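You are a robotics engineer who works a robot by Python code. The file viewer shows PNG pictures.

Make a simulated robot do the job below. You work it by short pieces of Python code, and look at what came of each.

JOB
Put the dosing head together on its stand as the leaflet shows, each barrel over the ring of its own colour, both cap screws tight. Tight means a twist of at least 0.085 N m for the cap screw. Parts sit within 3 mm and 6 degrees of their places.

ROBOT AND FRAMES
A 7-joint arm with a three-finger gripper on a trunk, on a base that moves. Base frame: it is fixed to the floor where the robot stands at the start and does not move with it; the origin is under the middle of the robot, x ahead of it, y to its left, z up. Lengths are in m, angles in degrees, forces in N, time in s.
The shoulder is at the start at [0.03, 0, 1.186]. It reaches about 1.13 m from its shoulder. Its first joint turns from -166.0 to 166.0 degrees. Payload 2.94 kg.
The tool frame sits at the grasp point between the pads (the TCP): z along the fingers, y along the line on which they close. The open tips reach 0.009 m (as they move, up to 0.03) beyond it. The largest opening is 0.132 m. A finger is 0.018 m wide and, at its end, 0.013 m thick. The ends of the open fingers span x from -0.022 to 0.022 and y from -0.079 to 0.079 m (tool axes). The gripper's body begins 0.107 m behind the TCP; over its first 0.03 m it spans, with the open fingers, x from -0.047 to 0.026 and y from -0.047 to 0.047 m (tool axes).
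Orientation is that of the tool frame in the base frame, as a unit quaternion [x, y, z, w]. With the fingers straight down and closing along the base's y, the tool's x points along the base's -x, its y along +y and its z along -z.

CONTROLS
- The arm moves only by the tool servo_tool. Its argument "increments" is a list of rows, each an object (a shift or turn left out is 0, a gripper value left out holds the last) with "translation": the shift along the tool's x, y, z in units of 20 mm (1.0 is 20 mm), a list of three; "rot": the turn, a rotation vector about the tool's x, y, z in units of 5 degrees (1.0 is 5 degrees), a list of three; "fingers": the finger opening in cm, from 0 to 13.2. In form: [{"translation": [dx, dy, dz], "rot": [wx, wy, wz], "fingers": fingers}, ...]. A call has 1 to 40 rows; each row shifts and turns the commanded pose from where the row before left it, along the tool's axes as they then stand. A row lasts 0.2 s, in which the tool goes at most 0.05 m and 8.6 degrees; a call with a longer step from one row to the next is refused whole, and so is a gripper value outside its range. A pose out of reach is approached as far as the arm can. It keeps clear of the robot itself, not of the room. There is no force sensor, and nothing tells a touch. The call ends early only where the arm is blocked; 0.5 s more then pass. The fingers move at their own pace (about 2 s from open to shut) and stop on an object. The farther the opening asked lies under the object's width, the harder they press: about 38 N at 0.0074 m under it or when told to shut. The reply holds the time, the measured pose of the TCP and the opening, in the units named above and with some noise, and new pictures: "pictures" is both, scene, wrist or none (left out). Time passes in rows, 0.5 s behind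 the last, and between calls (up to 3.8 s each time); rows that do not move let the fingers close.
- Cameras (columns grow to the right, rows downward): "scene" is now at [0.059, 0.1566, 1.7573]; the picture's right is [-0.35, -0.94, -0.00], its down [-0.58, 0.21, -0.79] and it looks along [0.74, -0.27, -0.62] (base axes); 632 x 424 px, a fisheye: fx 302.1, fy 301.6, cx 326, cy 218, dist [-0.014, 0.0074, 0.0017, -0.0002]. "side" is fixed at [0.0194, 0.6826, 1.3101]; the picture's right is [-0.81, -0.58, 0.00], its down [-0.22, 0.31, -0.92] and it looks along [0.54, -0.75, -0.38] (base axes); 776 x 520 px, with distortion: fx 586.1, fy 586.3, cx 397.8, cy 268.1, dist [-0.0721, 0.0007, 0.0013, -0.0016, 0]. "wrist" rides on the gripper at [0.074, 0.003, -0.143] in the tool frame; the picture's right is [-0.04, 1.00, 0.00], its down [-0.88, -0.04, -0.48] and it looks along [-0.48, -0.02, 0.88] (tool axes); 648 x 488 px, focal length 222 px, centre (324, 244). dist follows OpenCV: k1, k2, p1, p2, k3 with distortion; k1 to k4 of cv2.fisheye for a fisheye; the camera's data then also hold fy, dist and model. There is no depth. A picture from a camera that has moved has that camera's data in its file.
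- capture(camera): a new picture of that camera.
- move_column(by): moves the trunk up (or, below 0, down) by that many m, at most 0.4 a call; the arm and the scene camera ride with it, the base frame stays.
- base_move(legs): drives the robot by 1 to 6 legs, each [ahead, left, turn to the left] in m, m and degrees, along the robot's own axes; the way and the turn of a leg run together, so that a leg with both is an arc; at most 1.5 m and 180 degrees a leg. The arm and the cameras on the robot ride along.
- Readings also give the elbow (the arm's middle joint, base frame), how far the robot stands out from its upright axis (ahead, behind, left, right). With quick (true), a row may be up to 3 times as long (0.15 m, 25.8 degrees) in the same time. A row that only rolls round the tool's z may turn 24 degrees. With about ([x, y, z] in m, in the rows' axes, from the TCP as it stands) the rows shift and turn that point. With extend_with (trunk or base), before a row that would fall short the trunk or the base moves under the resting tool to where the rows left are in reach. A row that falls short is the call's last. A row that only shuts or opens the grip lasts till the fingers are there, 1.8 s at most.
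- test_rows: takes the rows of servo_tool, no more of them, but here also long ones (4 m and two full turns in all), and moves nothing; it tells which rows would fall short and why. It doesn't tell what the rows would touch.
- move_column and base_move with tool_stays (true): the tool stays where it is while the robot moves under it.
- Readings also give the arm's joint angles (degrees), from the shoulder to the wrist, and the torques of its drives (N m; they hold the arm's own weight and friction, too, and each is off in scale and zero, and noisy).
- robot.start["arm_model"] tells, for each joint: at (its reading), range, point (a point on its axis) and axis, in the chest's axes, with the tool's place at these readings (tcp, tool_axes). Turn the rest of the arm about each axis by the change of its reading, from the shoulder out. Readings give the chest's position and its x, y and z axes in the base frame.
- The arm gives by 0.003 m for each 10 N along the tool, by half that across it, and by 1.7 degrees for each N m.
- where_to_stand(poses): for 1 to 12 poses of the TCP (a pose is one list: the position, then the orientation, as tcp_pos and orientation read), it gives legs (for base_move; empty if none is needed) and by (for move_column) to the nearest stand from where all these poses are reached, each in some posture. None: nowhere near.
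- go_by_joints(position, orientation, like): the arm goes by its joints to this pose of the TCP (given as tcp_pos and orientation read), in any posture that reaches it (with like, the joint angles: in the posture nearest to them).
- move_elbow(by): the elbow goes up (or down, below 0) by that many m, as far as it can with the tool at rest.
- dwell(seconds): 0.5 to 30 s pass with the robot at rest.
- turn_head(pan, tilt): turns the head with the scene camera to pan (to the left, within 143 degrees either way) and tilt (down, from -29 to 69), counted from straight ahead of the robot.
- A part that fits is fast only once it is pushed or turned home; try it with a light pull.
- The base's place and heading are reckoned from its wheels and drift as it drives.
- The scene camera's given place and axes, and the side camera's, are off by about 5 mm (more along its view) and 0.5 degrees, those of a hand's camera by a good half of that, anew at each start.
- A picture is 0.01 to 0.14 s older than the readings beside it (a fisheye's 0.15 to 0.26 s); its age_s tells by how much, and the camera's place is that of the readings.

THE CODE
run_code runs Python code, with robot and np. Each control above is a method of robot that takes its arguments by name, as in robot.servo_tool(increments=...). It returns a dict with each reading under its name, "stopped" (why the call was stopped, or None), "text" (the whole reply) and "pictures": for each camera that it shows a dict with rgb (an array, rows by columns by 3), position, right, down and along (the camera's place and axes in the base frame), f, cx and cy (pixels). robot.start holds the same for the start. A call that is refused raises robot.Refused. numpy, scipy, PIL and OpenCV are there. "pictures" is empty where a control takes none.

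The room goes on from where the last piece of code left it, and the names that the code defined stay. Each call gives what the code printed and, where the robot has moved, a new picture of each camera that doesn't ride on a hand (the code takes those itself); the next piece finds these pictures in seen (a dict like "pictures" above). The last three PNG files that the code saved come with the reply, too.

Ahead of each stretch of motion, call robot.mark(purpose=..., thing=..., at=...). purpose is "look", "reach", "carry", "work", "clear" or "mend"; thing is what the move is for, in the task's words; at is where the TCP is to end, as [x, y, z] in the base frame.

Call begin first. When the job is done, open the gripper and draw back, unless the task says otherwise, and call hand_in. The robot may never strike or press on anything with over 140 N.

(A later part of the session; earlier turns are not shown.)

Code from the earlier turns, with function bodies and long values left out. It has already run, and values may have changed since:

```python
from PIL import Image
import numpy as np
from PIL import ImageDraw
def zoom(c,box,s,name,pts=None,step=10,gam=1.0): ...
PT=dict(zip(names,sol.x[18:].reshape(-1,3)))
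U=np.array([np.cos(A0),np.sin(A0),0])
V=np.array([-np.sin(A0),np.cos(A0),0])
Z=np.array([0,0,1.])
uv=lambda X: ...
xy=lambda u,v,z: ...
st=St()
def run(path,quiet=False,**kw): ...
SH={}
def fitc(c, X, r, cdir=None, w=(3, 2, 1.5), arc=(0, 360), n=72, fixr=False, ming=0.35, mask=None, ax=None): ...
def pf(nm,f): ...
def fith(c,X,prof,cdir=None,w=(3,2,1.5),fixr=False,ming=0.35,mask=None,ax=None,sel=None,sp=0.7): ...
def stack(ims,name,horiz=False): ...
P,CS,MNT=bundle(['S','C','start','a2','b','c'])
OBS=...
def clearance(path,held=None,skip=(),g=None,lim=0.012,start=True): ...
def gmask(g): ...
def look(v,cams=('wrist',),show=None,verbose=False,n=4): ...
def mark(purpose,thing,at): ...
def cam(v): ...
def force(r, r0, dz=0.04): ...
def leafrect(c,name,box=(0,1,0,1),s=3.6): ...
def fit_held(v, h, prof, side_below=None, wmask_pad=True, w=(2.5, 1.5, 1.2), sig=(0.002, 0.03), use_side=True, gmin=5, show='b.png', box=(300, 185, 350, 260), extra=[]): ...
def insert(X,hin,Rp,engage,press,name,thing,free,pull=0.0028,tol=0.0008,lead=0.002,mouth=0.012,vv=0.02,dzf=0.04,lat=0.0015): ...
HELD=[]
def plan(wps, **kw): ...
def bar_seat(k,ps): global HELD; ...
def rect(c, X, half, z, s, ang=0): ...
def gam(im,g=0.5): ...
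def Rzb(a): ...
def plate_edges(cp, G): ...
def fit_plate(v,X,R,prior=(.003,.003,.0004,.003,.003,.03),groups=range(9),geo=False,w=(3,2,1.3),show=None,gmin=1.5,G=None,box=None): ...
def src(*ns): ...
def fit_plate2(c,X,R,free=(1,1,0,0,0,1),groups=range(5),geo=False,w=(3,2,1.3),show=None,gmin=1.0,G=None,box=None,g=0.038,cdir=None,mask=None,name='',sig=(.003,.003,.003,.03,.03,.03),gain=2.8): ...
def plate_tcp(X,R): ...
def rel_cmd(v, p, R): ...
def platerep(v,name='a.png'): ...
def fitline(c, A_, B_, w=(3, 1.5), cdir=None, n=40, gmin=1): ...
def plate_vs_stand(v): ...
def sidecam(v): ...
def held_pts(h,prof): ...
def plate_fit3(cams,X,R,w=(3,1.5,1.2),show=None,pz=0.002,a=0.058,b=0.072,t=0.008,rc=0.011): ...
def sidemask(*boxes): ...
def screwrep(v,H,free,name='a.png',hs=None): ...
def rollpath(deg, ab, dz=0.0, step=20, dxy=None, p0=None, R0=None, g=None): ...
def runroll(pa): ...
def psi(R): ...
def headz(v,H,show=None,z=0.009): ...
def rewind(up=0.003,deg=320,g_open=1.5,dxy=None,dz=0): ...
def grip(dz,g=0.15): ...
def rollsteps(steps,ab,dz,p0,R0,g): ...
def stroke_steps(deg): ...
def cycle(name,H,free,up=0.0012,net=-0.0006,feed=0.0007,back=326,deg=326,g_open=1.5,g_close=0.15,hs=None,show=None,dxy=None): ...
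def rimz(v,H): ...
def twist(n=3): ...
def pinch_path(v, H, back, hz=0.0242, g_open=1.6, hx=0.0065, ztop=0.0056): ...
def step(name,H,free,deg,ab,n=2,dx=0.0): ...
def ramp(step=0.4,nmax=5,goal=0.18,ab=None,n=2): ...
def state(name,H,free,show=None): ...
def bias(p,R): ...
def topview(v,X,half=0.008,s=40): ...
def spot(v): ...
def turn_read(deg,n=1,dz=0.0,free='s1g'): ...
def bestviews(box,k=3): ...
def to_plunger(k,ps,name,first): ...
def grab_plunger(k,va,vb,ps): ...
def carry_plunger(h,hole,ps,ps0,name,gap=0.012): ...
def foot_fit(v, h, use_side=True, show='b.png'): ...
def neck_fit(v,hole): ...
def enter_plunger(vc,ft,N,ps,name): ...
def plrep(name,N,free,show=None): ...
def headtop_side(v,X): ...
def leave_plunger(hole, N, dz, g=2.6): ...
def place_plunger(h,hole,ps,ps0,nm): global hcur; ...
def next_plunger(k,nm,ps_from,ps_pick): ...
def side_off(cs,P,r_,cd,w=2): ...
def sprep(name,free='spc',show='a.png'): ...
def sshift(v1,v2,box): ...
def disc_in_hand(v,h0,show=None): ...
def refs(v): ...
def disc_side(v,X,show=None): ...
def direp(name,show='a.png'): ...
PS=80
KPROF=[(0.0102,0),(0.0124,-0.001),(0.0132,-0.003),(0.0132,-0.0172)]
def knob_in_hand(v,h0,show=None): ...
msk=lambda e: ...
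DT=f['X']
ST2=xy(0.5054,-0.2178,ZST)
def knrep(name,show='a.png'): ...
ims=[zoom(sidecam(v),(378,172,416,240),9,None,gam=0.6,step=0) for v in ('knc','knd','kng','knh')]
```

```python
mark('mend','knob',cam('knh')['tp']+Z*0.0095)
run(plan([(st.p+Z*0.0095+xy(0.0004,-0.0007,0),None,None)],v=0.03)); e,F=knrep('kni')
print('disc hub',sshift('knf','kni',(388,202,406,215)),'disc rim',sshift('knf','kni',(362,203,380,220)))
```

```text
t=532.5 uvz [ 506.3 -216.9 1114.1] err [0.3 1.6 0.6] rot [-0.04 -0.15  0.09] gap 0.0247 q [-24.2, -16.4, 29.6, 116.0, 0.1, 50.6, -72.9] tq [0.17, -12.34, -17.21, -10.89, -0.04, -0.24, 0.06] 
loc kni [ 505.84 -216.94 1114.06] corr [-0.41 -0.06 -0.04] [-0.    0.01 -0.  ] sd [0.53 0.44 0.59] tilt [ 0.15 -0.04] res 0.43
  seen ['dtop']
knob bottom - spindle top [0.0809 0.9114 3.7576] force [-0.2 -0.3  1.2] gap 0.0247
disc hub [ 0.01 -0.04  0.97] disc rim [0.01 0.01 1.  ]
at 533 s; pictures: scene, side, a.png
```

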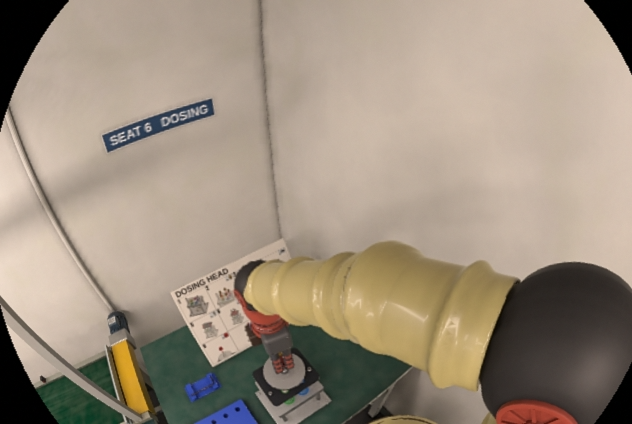

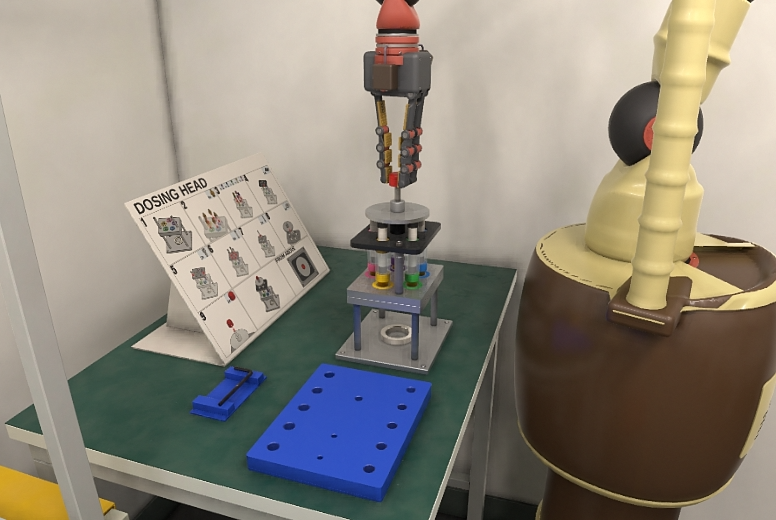

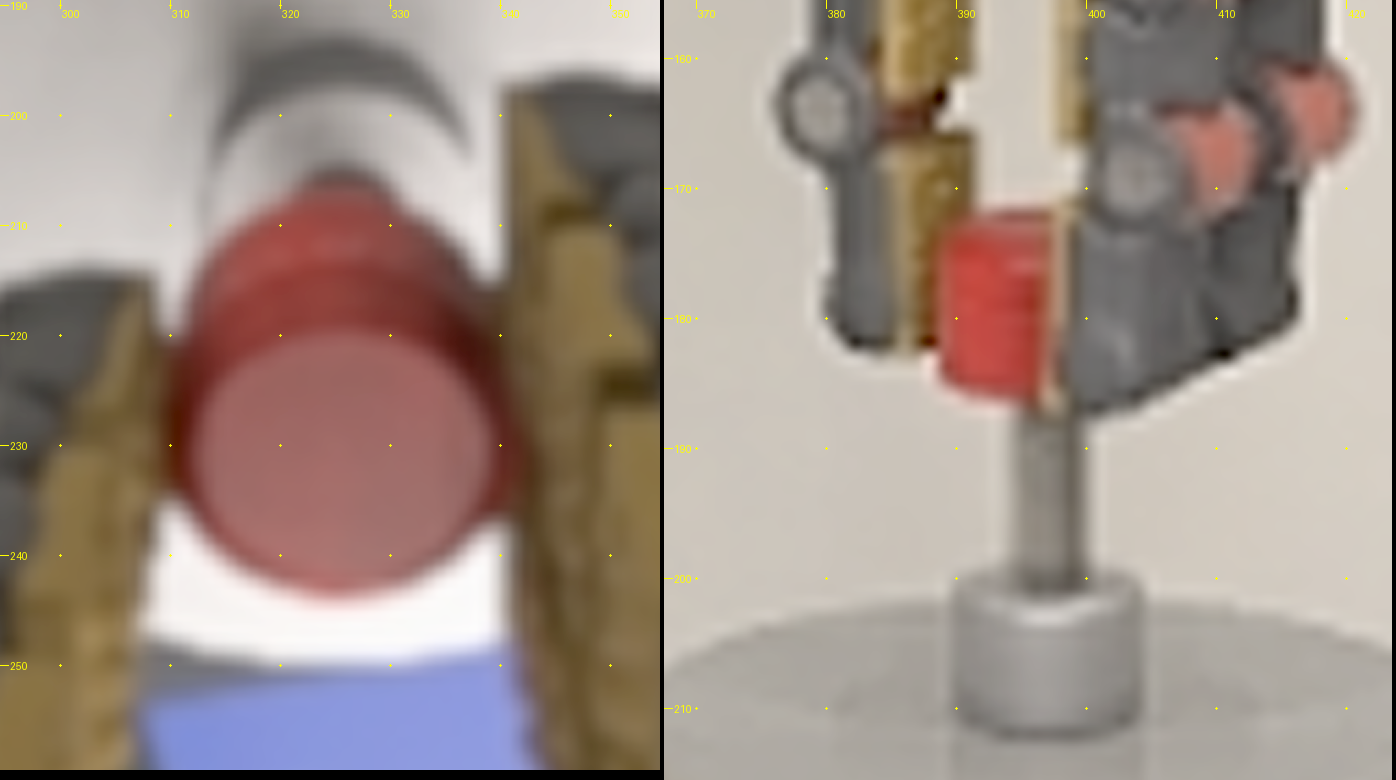

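```python
mark('work','knob',cam('knf')['tp'])
zh=SH['knf']['r']['tcp_pos'][2]; zc=zh-0.0005   # command at which the knob is home with no load
q=st.p*[1,1,0]+Z*(zc-0.0015)+xy(-0.0003,-0.0004,0)
run(plan([(q+Z*0.013,None,None),(q,None,None)],v=0.02,blend=0.001)); e,F=knrep('knj')
print('short of home by',round((st.last['tcp_pos'][2]-zh)*1000,2),'F',force(st.last,SH['kni']['r']),'fingers',sshift('knf','knj',(400,165,424,198)),'knob',sshift('knf','knj',(389,177,397,197)))
```

```text
t=533.9 uvz [ 505.5 -218.4 1101.6] err [-0.   0.5  3. ] rot [ 0.49 -0.38 -0.08] gap 0.0247 q [-23.8, -16.0, 30.5, 116.4, 0.6, 48.6, -73.7] tq [1.62, -8.92, -13.47, -7.99, -1.09, -0.04, 0.16] 
loc knj [ 505.15 -218.2  1101.65] corr [-0.31  0.22  0.05] [0.   0.01 0.  ] sd [0.52 0.48 0.59] tilt [0.36 0.5 ] res 0.46
  seen ['dtop']
knob bottom - spindle top [-0.4926 -0.0376 -8.6476] force [-0.2  4.1  9.3] gap 0.0247
short of home by 1.6 F [0.  4.5 8.1] fingers [ 0.21 -0.04  1.  ] knob [ 0.29 -0.1   1.  ]
at 534 s; pictures: scene, side, a.png
```

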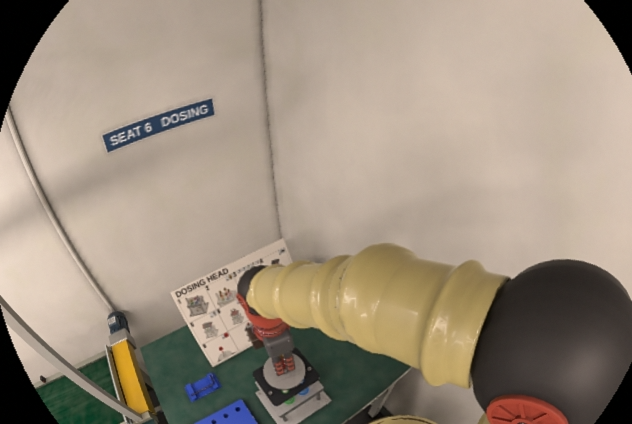

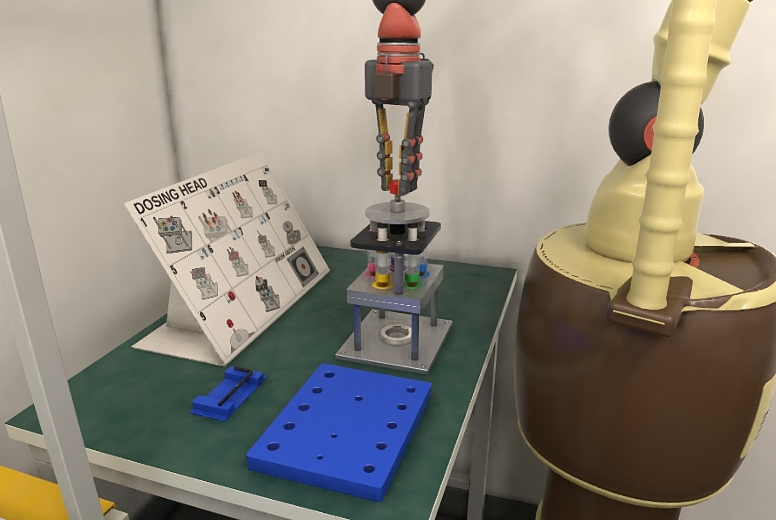

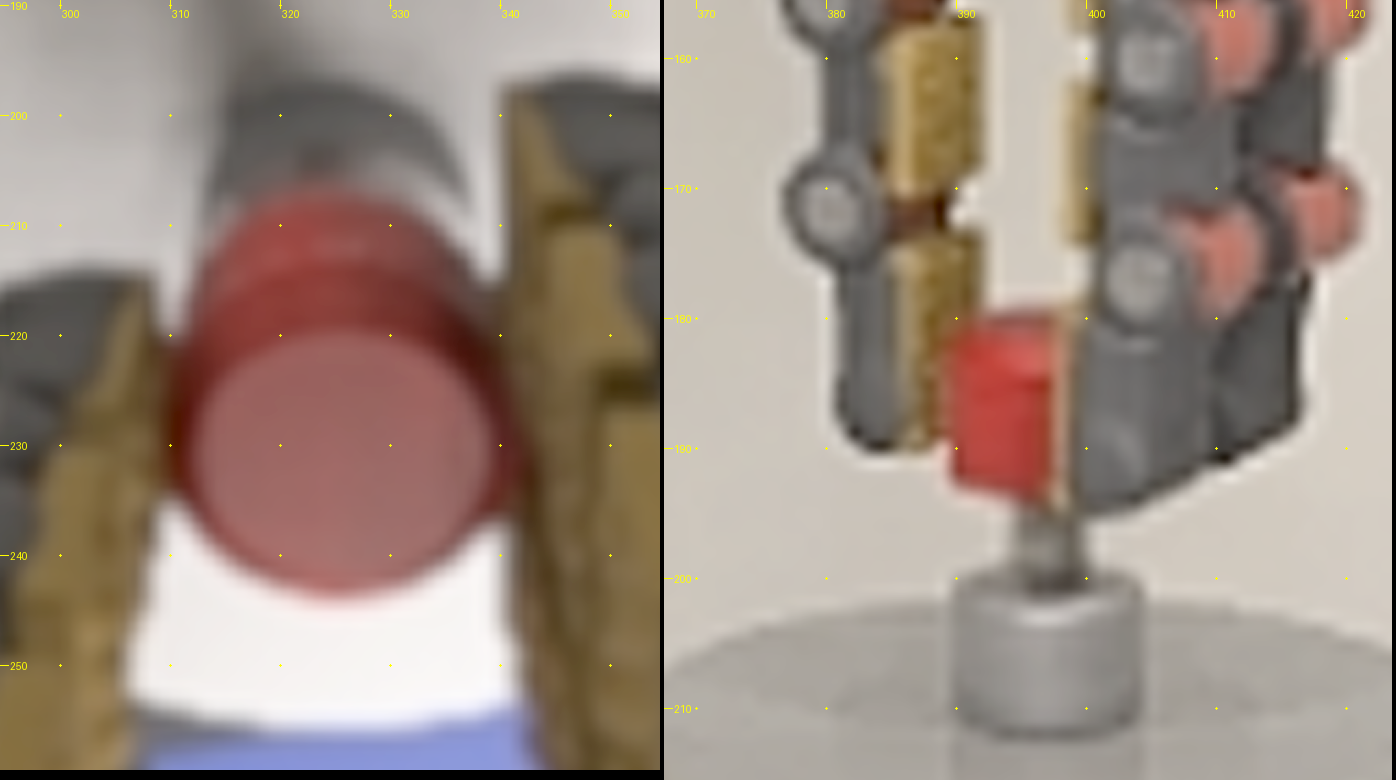

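```python
run(plan([(st.p-Z*0.0105+V*0.0006,None,None)],v=0.022)); e,F=knrep('knk')
def rimz(v):
    c=cam(v); gm=gmask(SH[v]['r']['finger_gap']); msk=lambda e:gm[np.int32(e[:,1]+.5),np.int32(e[:,0]+.5)]==0
    f=fitc(c,DT,0.0526,(-1,-1,-1),w=(3.5,2,1.5),mask=msk,n=288); d=c['position'][2]-DT[2]; return round((c['tp'][2]+d*(0.05258/f['r']-1))*1000,2)
for v in ['knc','knd','kne','knf','kng','knh','kni','knj','knk']: print(v,'read',round(SH[v]['r']['tcp_pos'][2]*1000,2),'by rim',rimz(v), sshift('knf',v,(400,165,424,198)) if v not in('knc','kni') else '')
print('F',force(st.last,SH['kni']['r']),'knob',sshift('knf','knk',(389,177,397,197)),sshift('knj','knk',(389,177,397,197)))
```

```text
t=535.1 uvz [ 505.7 -218.2 1101.5] err [ 0.4  0.1 13.4] rot [ 0.12 -0.22 -0.08] gap 0.0247 q [-24.0, -15.5, 30.6, 116.0, 0.3, 48.6, -73.2] tq [1.43, -2.19, -5.12, -1.94, -0.62, -1.31, -0.01] 
loc knk [ 505.47 -217.87 1101.58] corr [-0.27  0.33  0.08] [ 0.01  0.01 -0.  ] sd [0.47 0.49 0.59] tilt [0.19 0.13] res 0.44
  seen ['dtop']
knob bottom - spindle top [-0.2692  0.0838 -8.7187] force [-4.   1.9 31.6] gap 0.0247
knc read 1122.0 by rim 1122.11 
knd read 1106.1 by rim 1105.51 [ 0.28 -3.27  1.  ]
kne read 1100.1 by rim 1100.53 [ 0.01 -0.02  1.  ]
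knf read 1100.0 by rim 1100.51 [0. 0. 1.]
kng read 1100.1 by rim 1100.5 [-0.05  0.01  1.  ]
knh read 1103.9 by rim 1102.89 [ 0.5  -1.54  1.  ]
kni read 1114.1 by rim 1112.94 
knj read 1101.6 by rim 1100.52 [ 0.21 -0.04  1.  ]
knk read 1101.5 by rim 1100.63 [ 0.03 -0.01  1.  ]
F [-3.7  2.2 30.3] knob [ 0.01 -0.09  1.01] [-0.14  0.03  1.01]
at 535 s; pictures: scene, side, a.png
```

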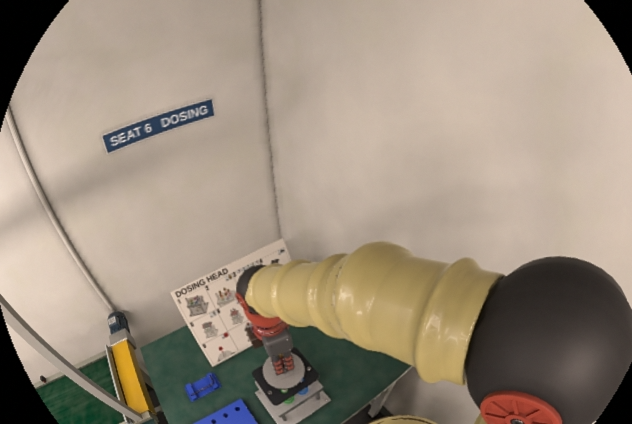

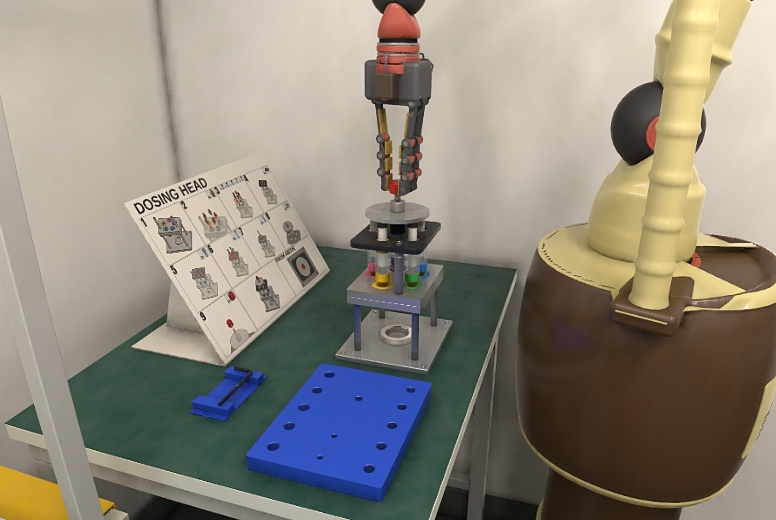

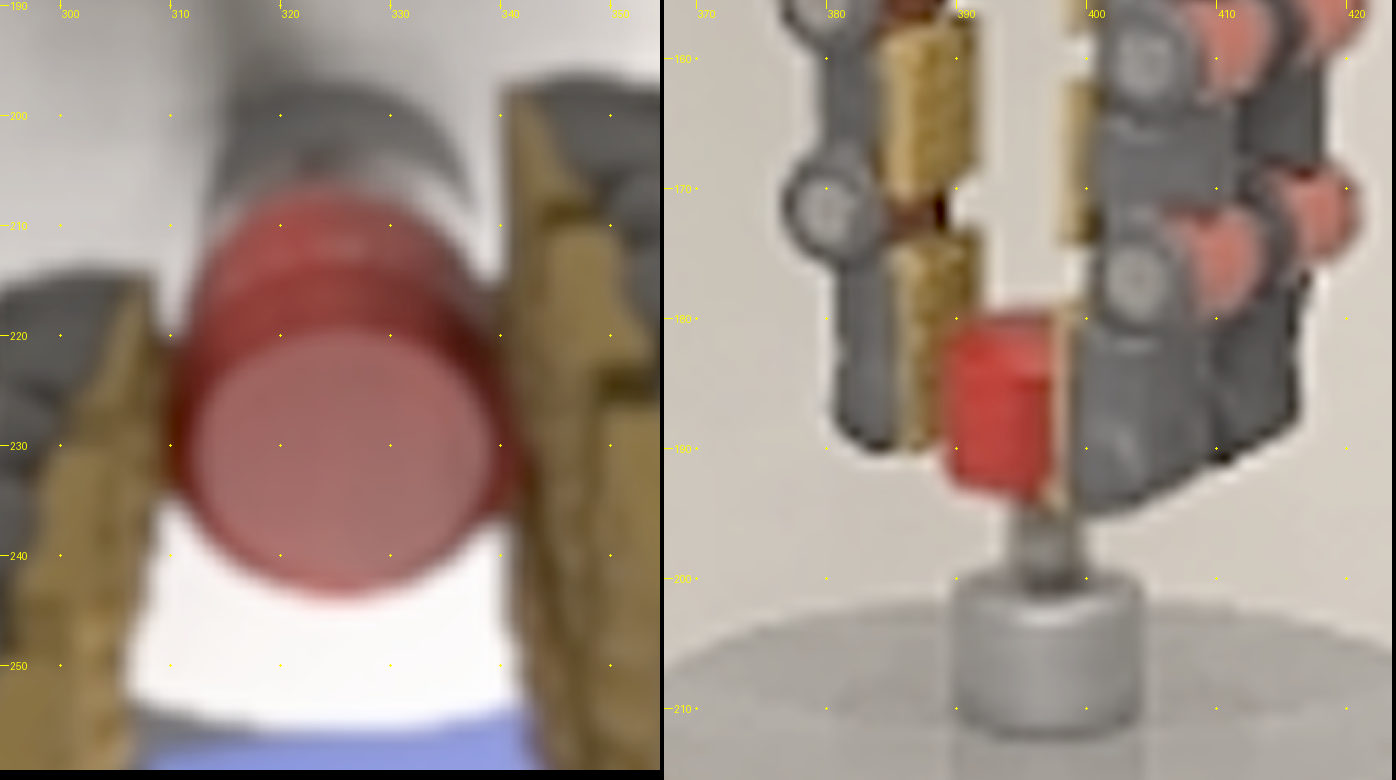

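```python
d=st.last['tcp_pos'][2]-st.p[2]; print(d)
run(plan([(st.p+Z*(d+0.0011),None,None)],v=0.03)); e,F=knrep('knl')
print('meas-cmd',round((st.last['tcp_pos'][2]-st.p[2])*1000,2),'F',force(st.last,SH['kni']['r']),'by rim',rimz('knl'),'fingers',sshift('knk','knl',(400,165,424,198)),'knob',sshift('knk','knl',(389,177,397,197)))
```

```text
0.01399999999999979
t=536.3 uvz [ 505.6 -218.4 1101.6] err [ 0.1 -0.1 -1.6] rot [ 0.28 -0.24 -0.07] gap 0.0247 q [-23.8, -16.2, 30.5, 116.6, 0.5, 48.7, -73.6] tq [1.49, -13.47, -18.3, -10.62, -0.66, 0.6, 0.06] 
loc knl [ 505.34 -218.1  1101.67] corr [-0.24  0.25  0.07] [ 0.01  0.01 -0.  ] sd [0.48 0.49 0.59] tilt [0.23 0.28] res 0.4
  seen ['dtop']
knob bottom - spindle top [-0.3736 -0.0617 -8.6349] force [ 2.2  2.8 -2.9] gap 0.0247
meas-cmd -1.0 F [ 2.5  3.1 -4.2] by rim 1100.58 fingers [ 0.02 -0.01  1.  ] knob [ 0.04 -0.05  1.  ]
at 536 s; pictures: scene, side, a.png
```

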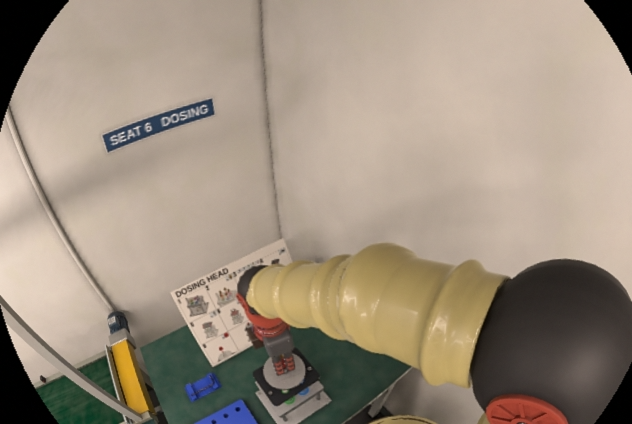

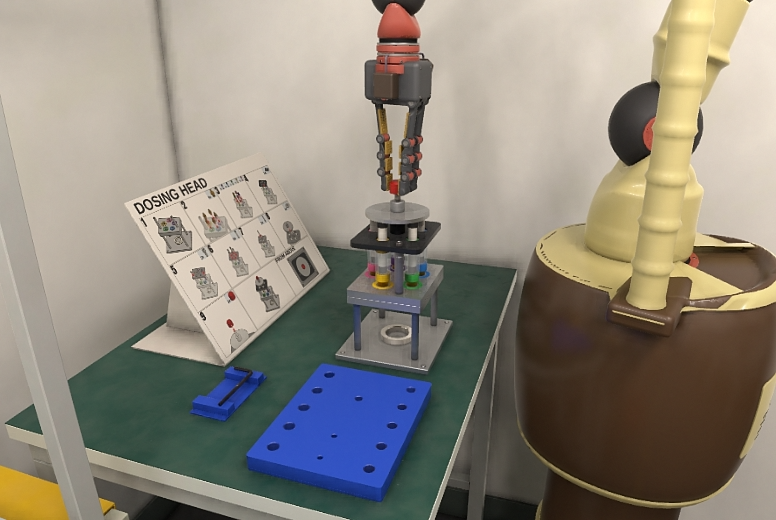

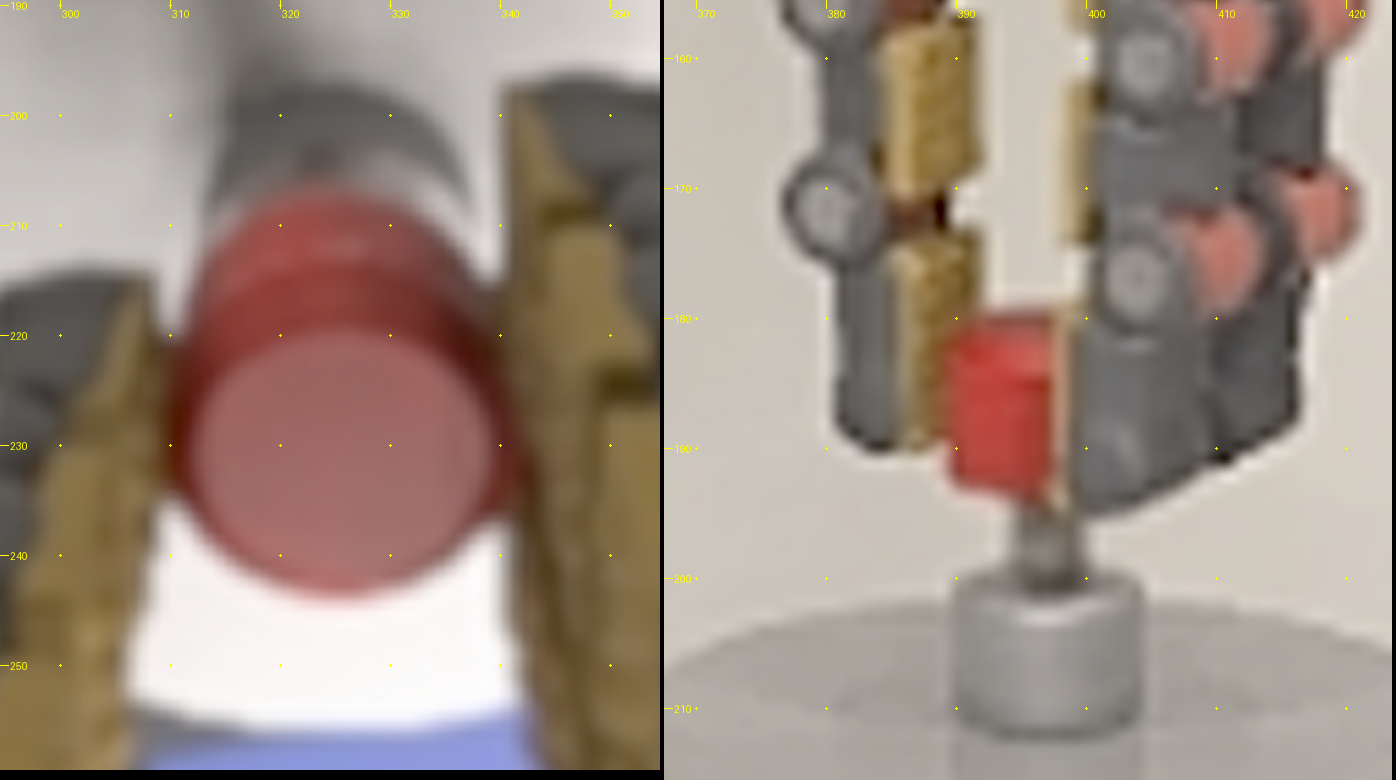

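```python
p=st.p-Z*0.002; end=p+Z*0.12-U*0.04
OBS['knob']=('c',ST2,0.013,1.066,1.087)
rel=[(p,st.R,st.g),(p,st.R,4.5),(p,st.R,4.5)]
pa=plan([(p+Z*0.04,st.R,4.5),(end,st.R,4.5)],v=0.15,blend=0.012,p0=p,g0=4.5)
clearance(rel[1:]+pa,lim=0.02,start=False)
mark('clear','knob',end+bias(end,st.R)[:3]); run(rel+pa); HELD[:]=[]
c=look('end',('wrist','side'),n=10); cs=sidecam('end')
zoom(cs,(325,165,470,385),5.5,'a.png',gam=0.8,step=0); zoom(c,(130,40,520,330),3.4,'b.png',step=0)
```

```text
clearance {'knob': (np.float64(9.4), 2), 'spindle': (np.float64(17.0), 1)} rows 8
t=539.5 uvz [ 466.5 -217.2 1220.7] err [ 0.9  1.  -0.5] rot [ 0.05 -0.02 -0.05] gap 0.0449 q [-24.9, -24.1, 21.9, 115.9, 0.1, 66.1, -72.2] tq [-0.49, -8.79, -16.1, -12.36, -0.21, -0.03, 0.13] 
loc end [ 466.2  -217.69 1220.56] corr [-0.33 -0.51 -0.14] [-0.03  0.02 -0.01] sd [0.35 0.37 0.61] tilt [0.08 0.03] res 0.24
  seen ['dtop']
at 540 s; pictures: scene, side, a.png, b.png
```

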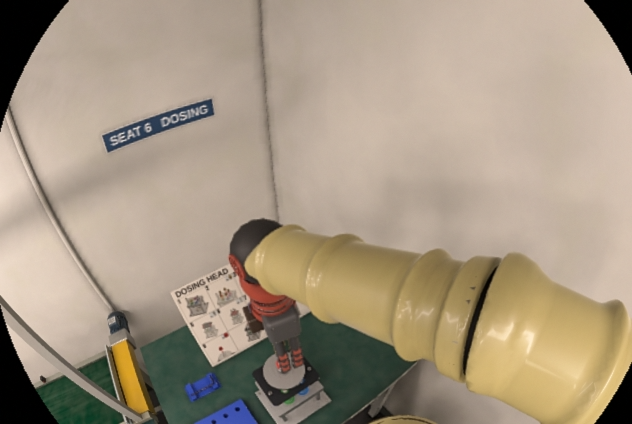

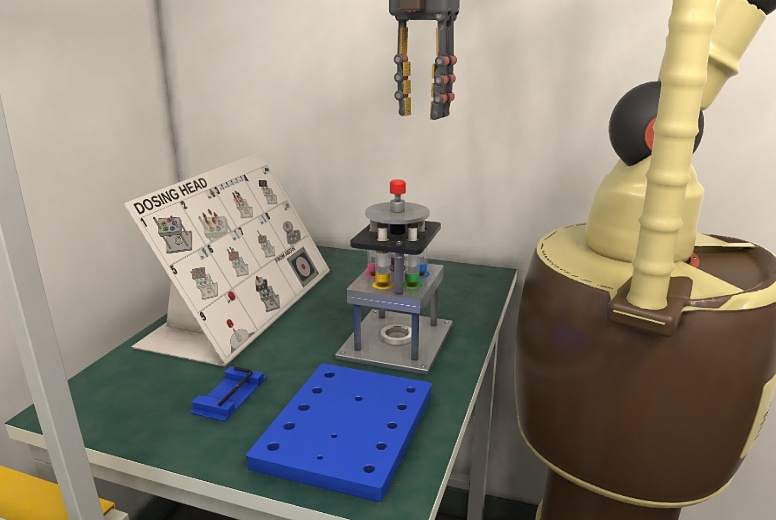

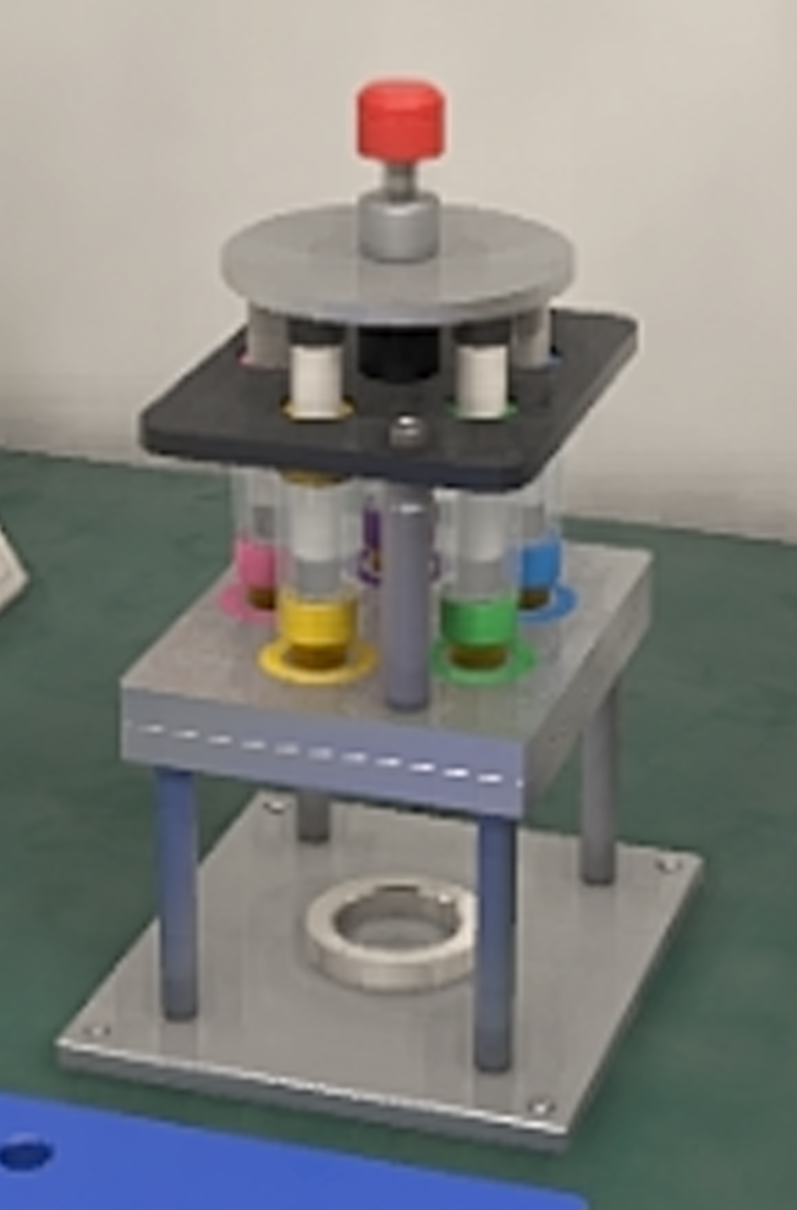

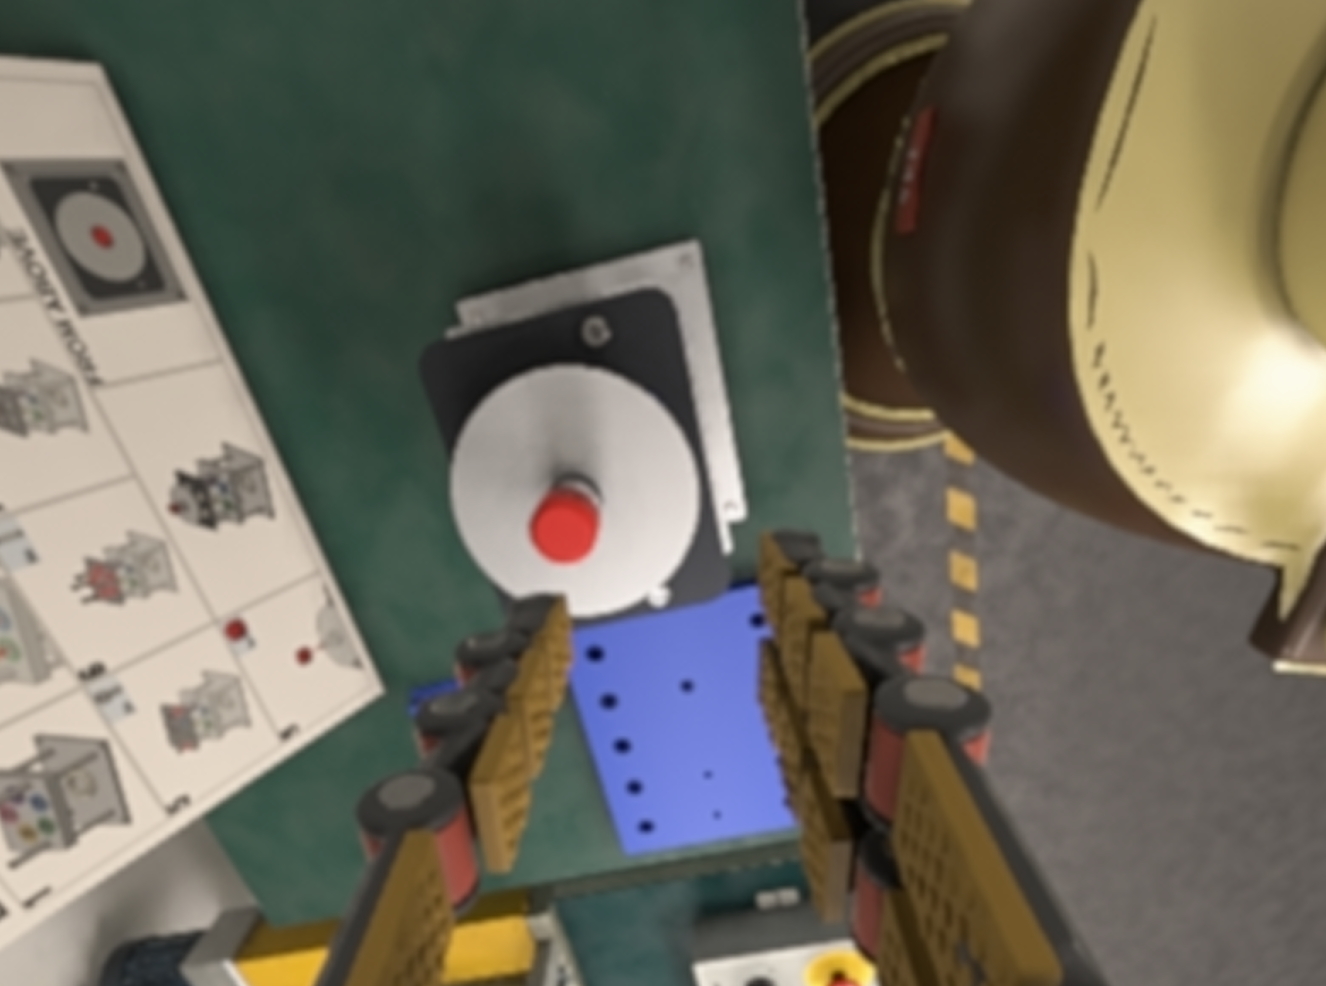

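```python
print('knob vs held',sshift('knl','end',(389,179,396,197)),'disc',sshift('kna','end',(362,203,430,218)),'left screw',sshift('p2a' if 'side' in SH['p2a'] else 'kna','end',(393,237,404,248)))
c=cam('end'); f=fith(c,ST2*[1,1,0]+Z*1.0865,KPROF,(-1,1,1),w=(3,2,1.5)); pf('knob',f)
f=fitc(c,DT,0.0526,(-1,-1,-1),w=(3,1.5),n=144,arc=[(PS+180-120,PS+180+120)]); pf('disc',f)
a=robot.start['pictures']['side']['rgb'] if 'side' in robot.start['pictures'] else CS['S']['rgb']; b=SH['end']['side']['rgb']
stack([Image.fromarray(np.array(a)[130:520,0:540]).resize((810,585)),Image.fromarray(np.array(b)[130:520,0:540]).resize((810,585))],'a.png',True)
o=PT['lf4']; ex=PT['lf3']-PT['lf4']; ey=PT['lf1']-PT['lf4']
L1=leafrect(cam('bga'),None,(0.37,0.53,0.68,0.96),s=10); im=Image.fromarray(L1); d=ImageDraw.Draw(im)
for x in range(0,im.size[0],100):
    d.text((x+2,2),str(x),fill=(0,0,255))
    for y in range(0,im.size[1],100): d.ellipse([x-2,y-2,x+2,y+2],fill=(0,0,255))
for y in range(0,im.size[1],100): d.text((2,y+2),str(y),fill=(0,0,255))
im.save('b.png'); print(im.size, OBS['base'],OBS['deck'],OBS['plate'])
```

```text
knob vs held [0.9  0.63 0.84] disc [-0.07  0.07  1.  ] left screw [0.11 0.16 1.21]
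knob [ 504.99 -217.74 1086.5 ] r=9.31 rms=0.09 n=89 px=[294.91 196.46]
disc [ 505.08 -218.06 1038.  ] r=52.86 rms=0.08 n=96 px=[298.77 186.58]
(660, 844) ('b', array([ 0.5467, -0.0562,  0.8037]), array([[ 0.9537,  0.3007,  0.    ],
       [-0.3007,  0.9537,  0.    ],
       [ 0.    ,  0.    ,  1.    ]]), array([0.0805, 0.092 , 0.0043])) ('b', array([ 0.5475, -0.057 ,  0.8613]), array([[ 0.9537,  0.3007,  0.    ],
       [-0.3007,  0.9537,  0.    ],
       [ 0.    ,  0.    ,  1.    ]]), array([0.063 , 0.077 , 0.0618])) ('b', array([ 0.5468, -0.0562,  0.9638]), array([[ 0.9537,  0.3007,  0.    ],
       [-0.3007,  0.9537,  0.    ],
       [ 0.    ,  0.    ,  1.    ]]), array([0.058 , 0.072 , 0.0388]))
at 540 s; pictures: a.png, b.png
```

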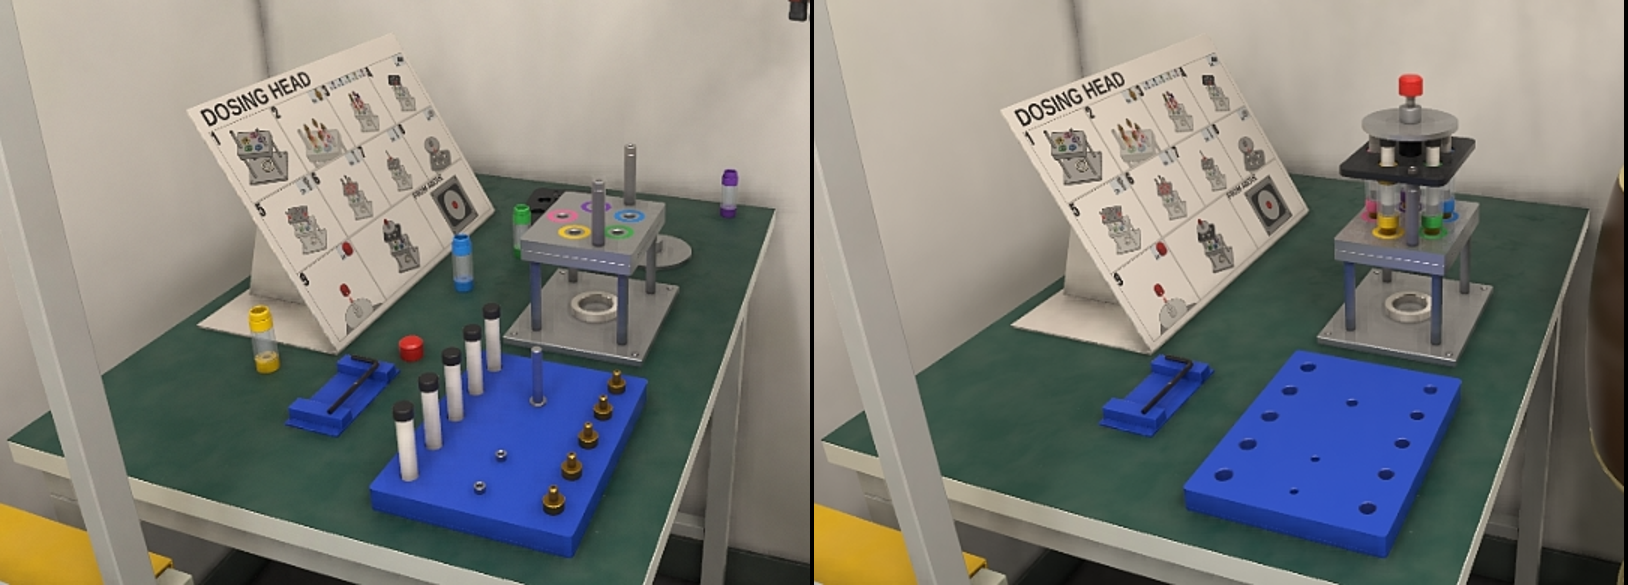

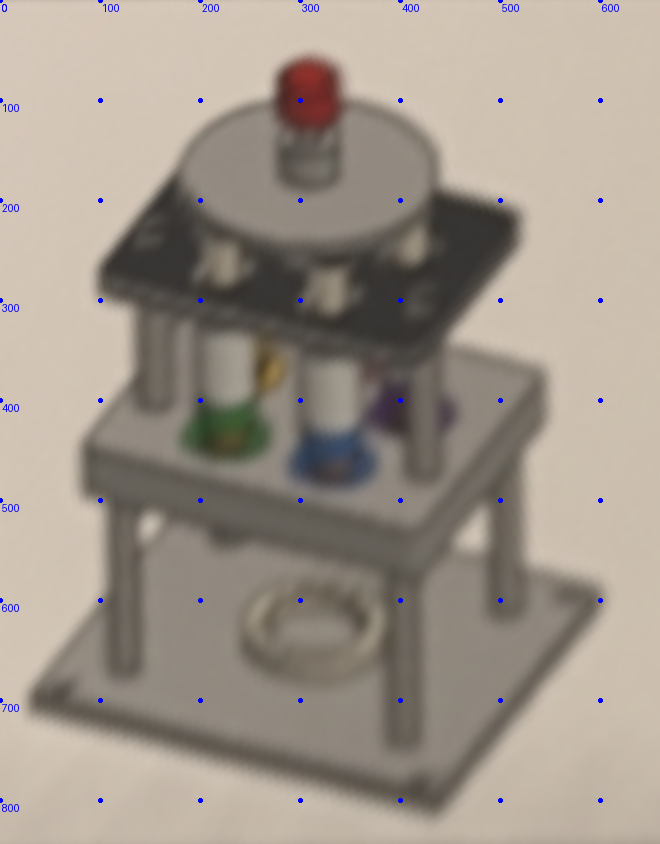

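Request:
hand_in()

```text
Handed in.
```

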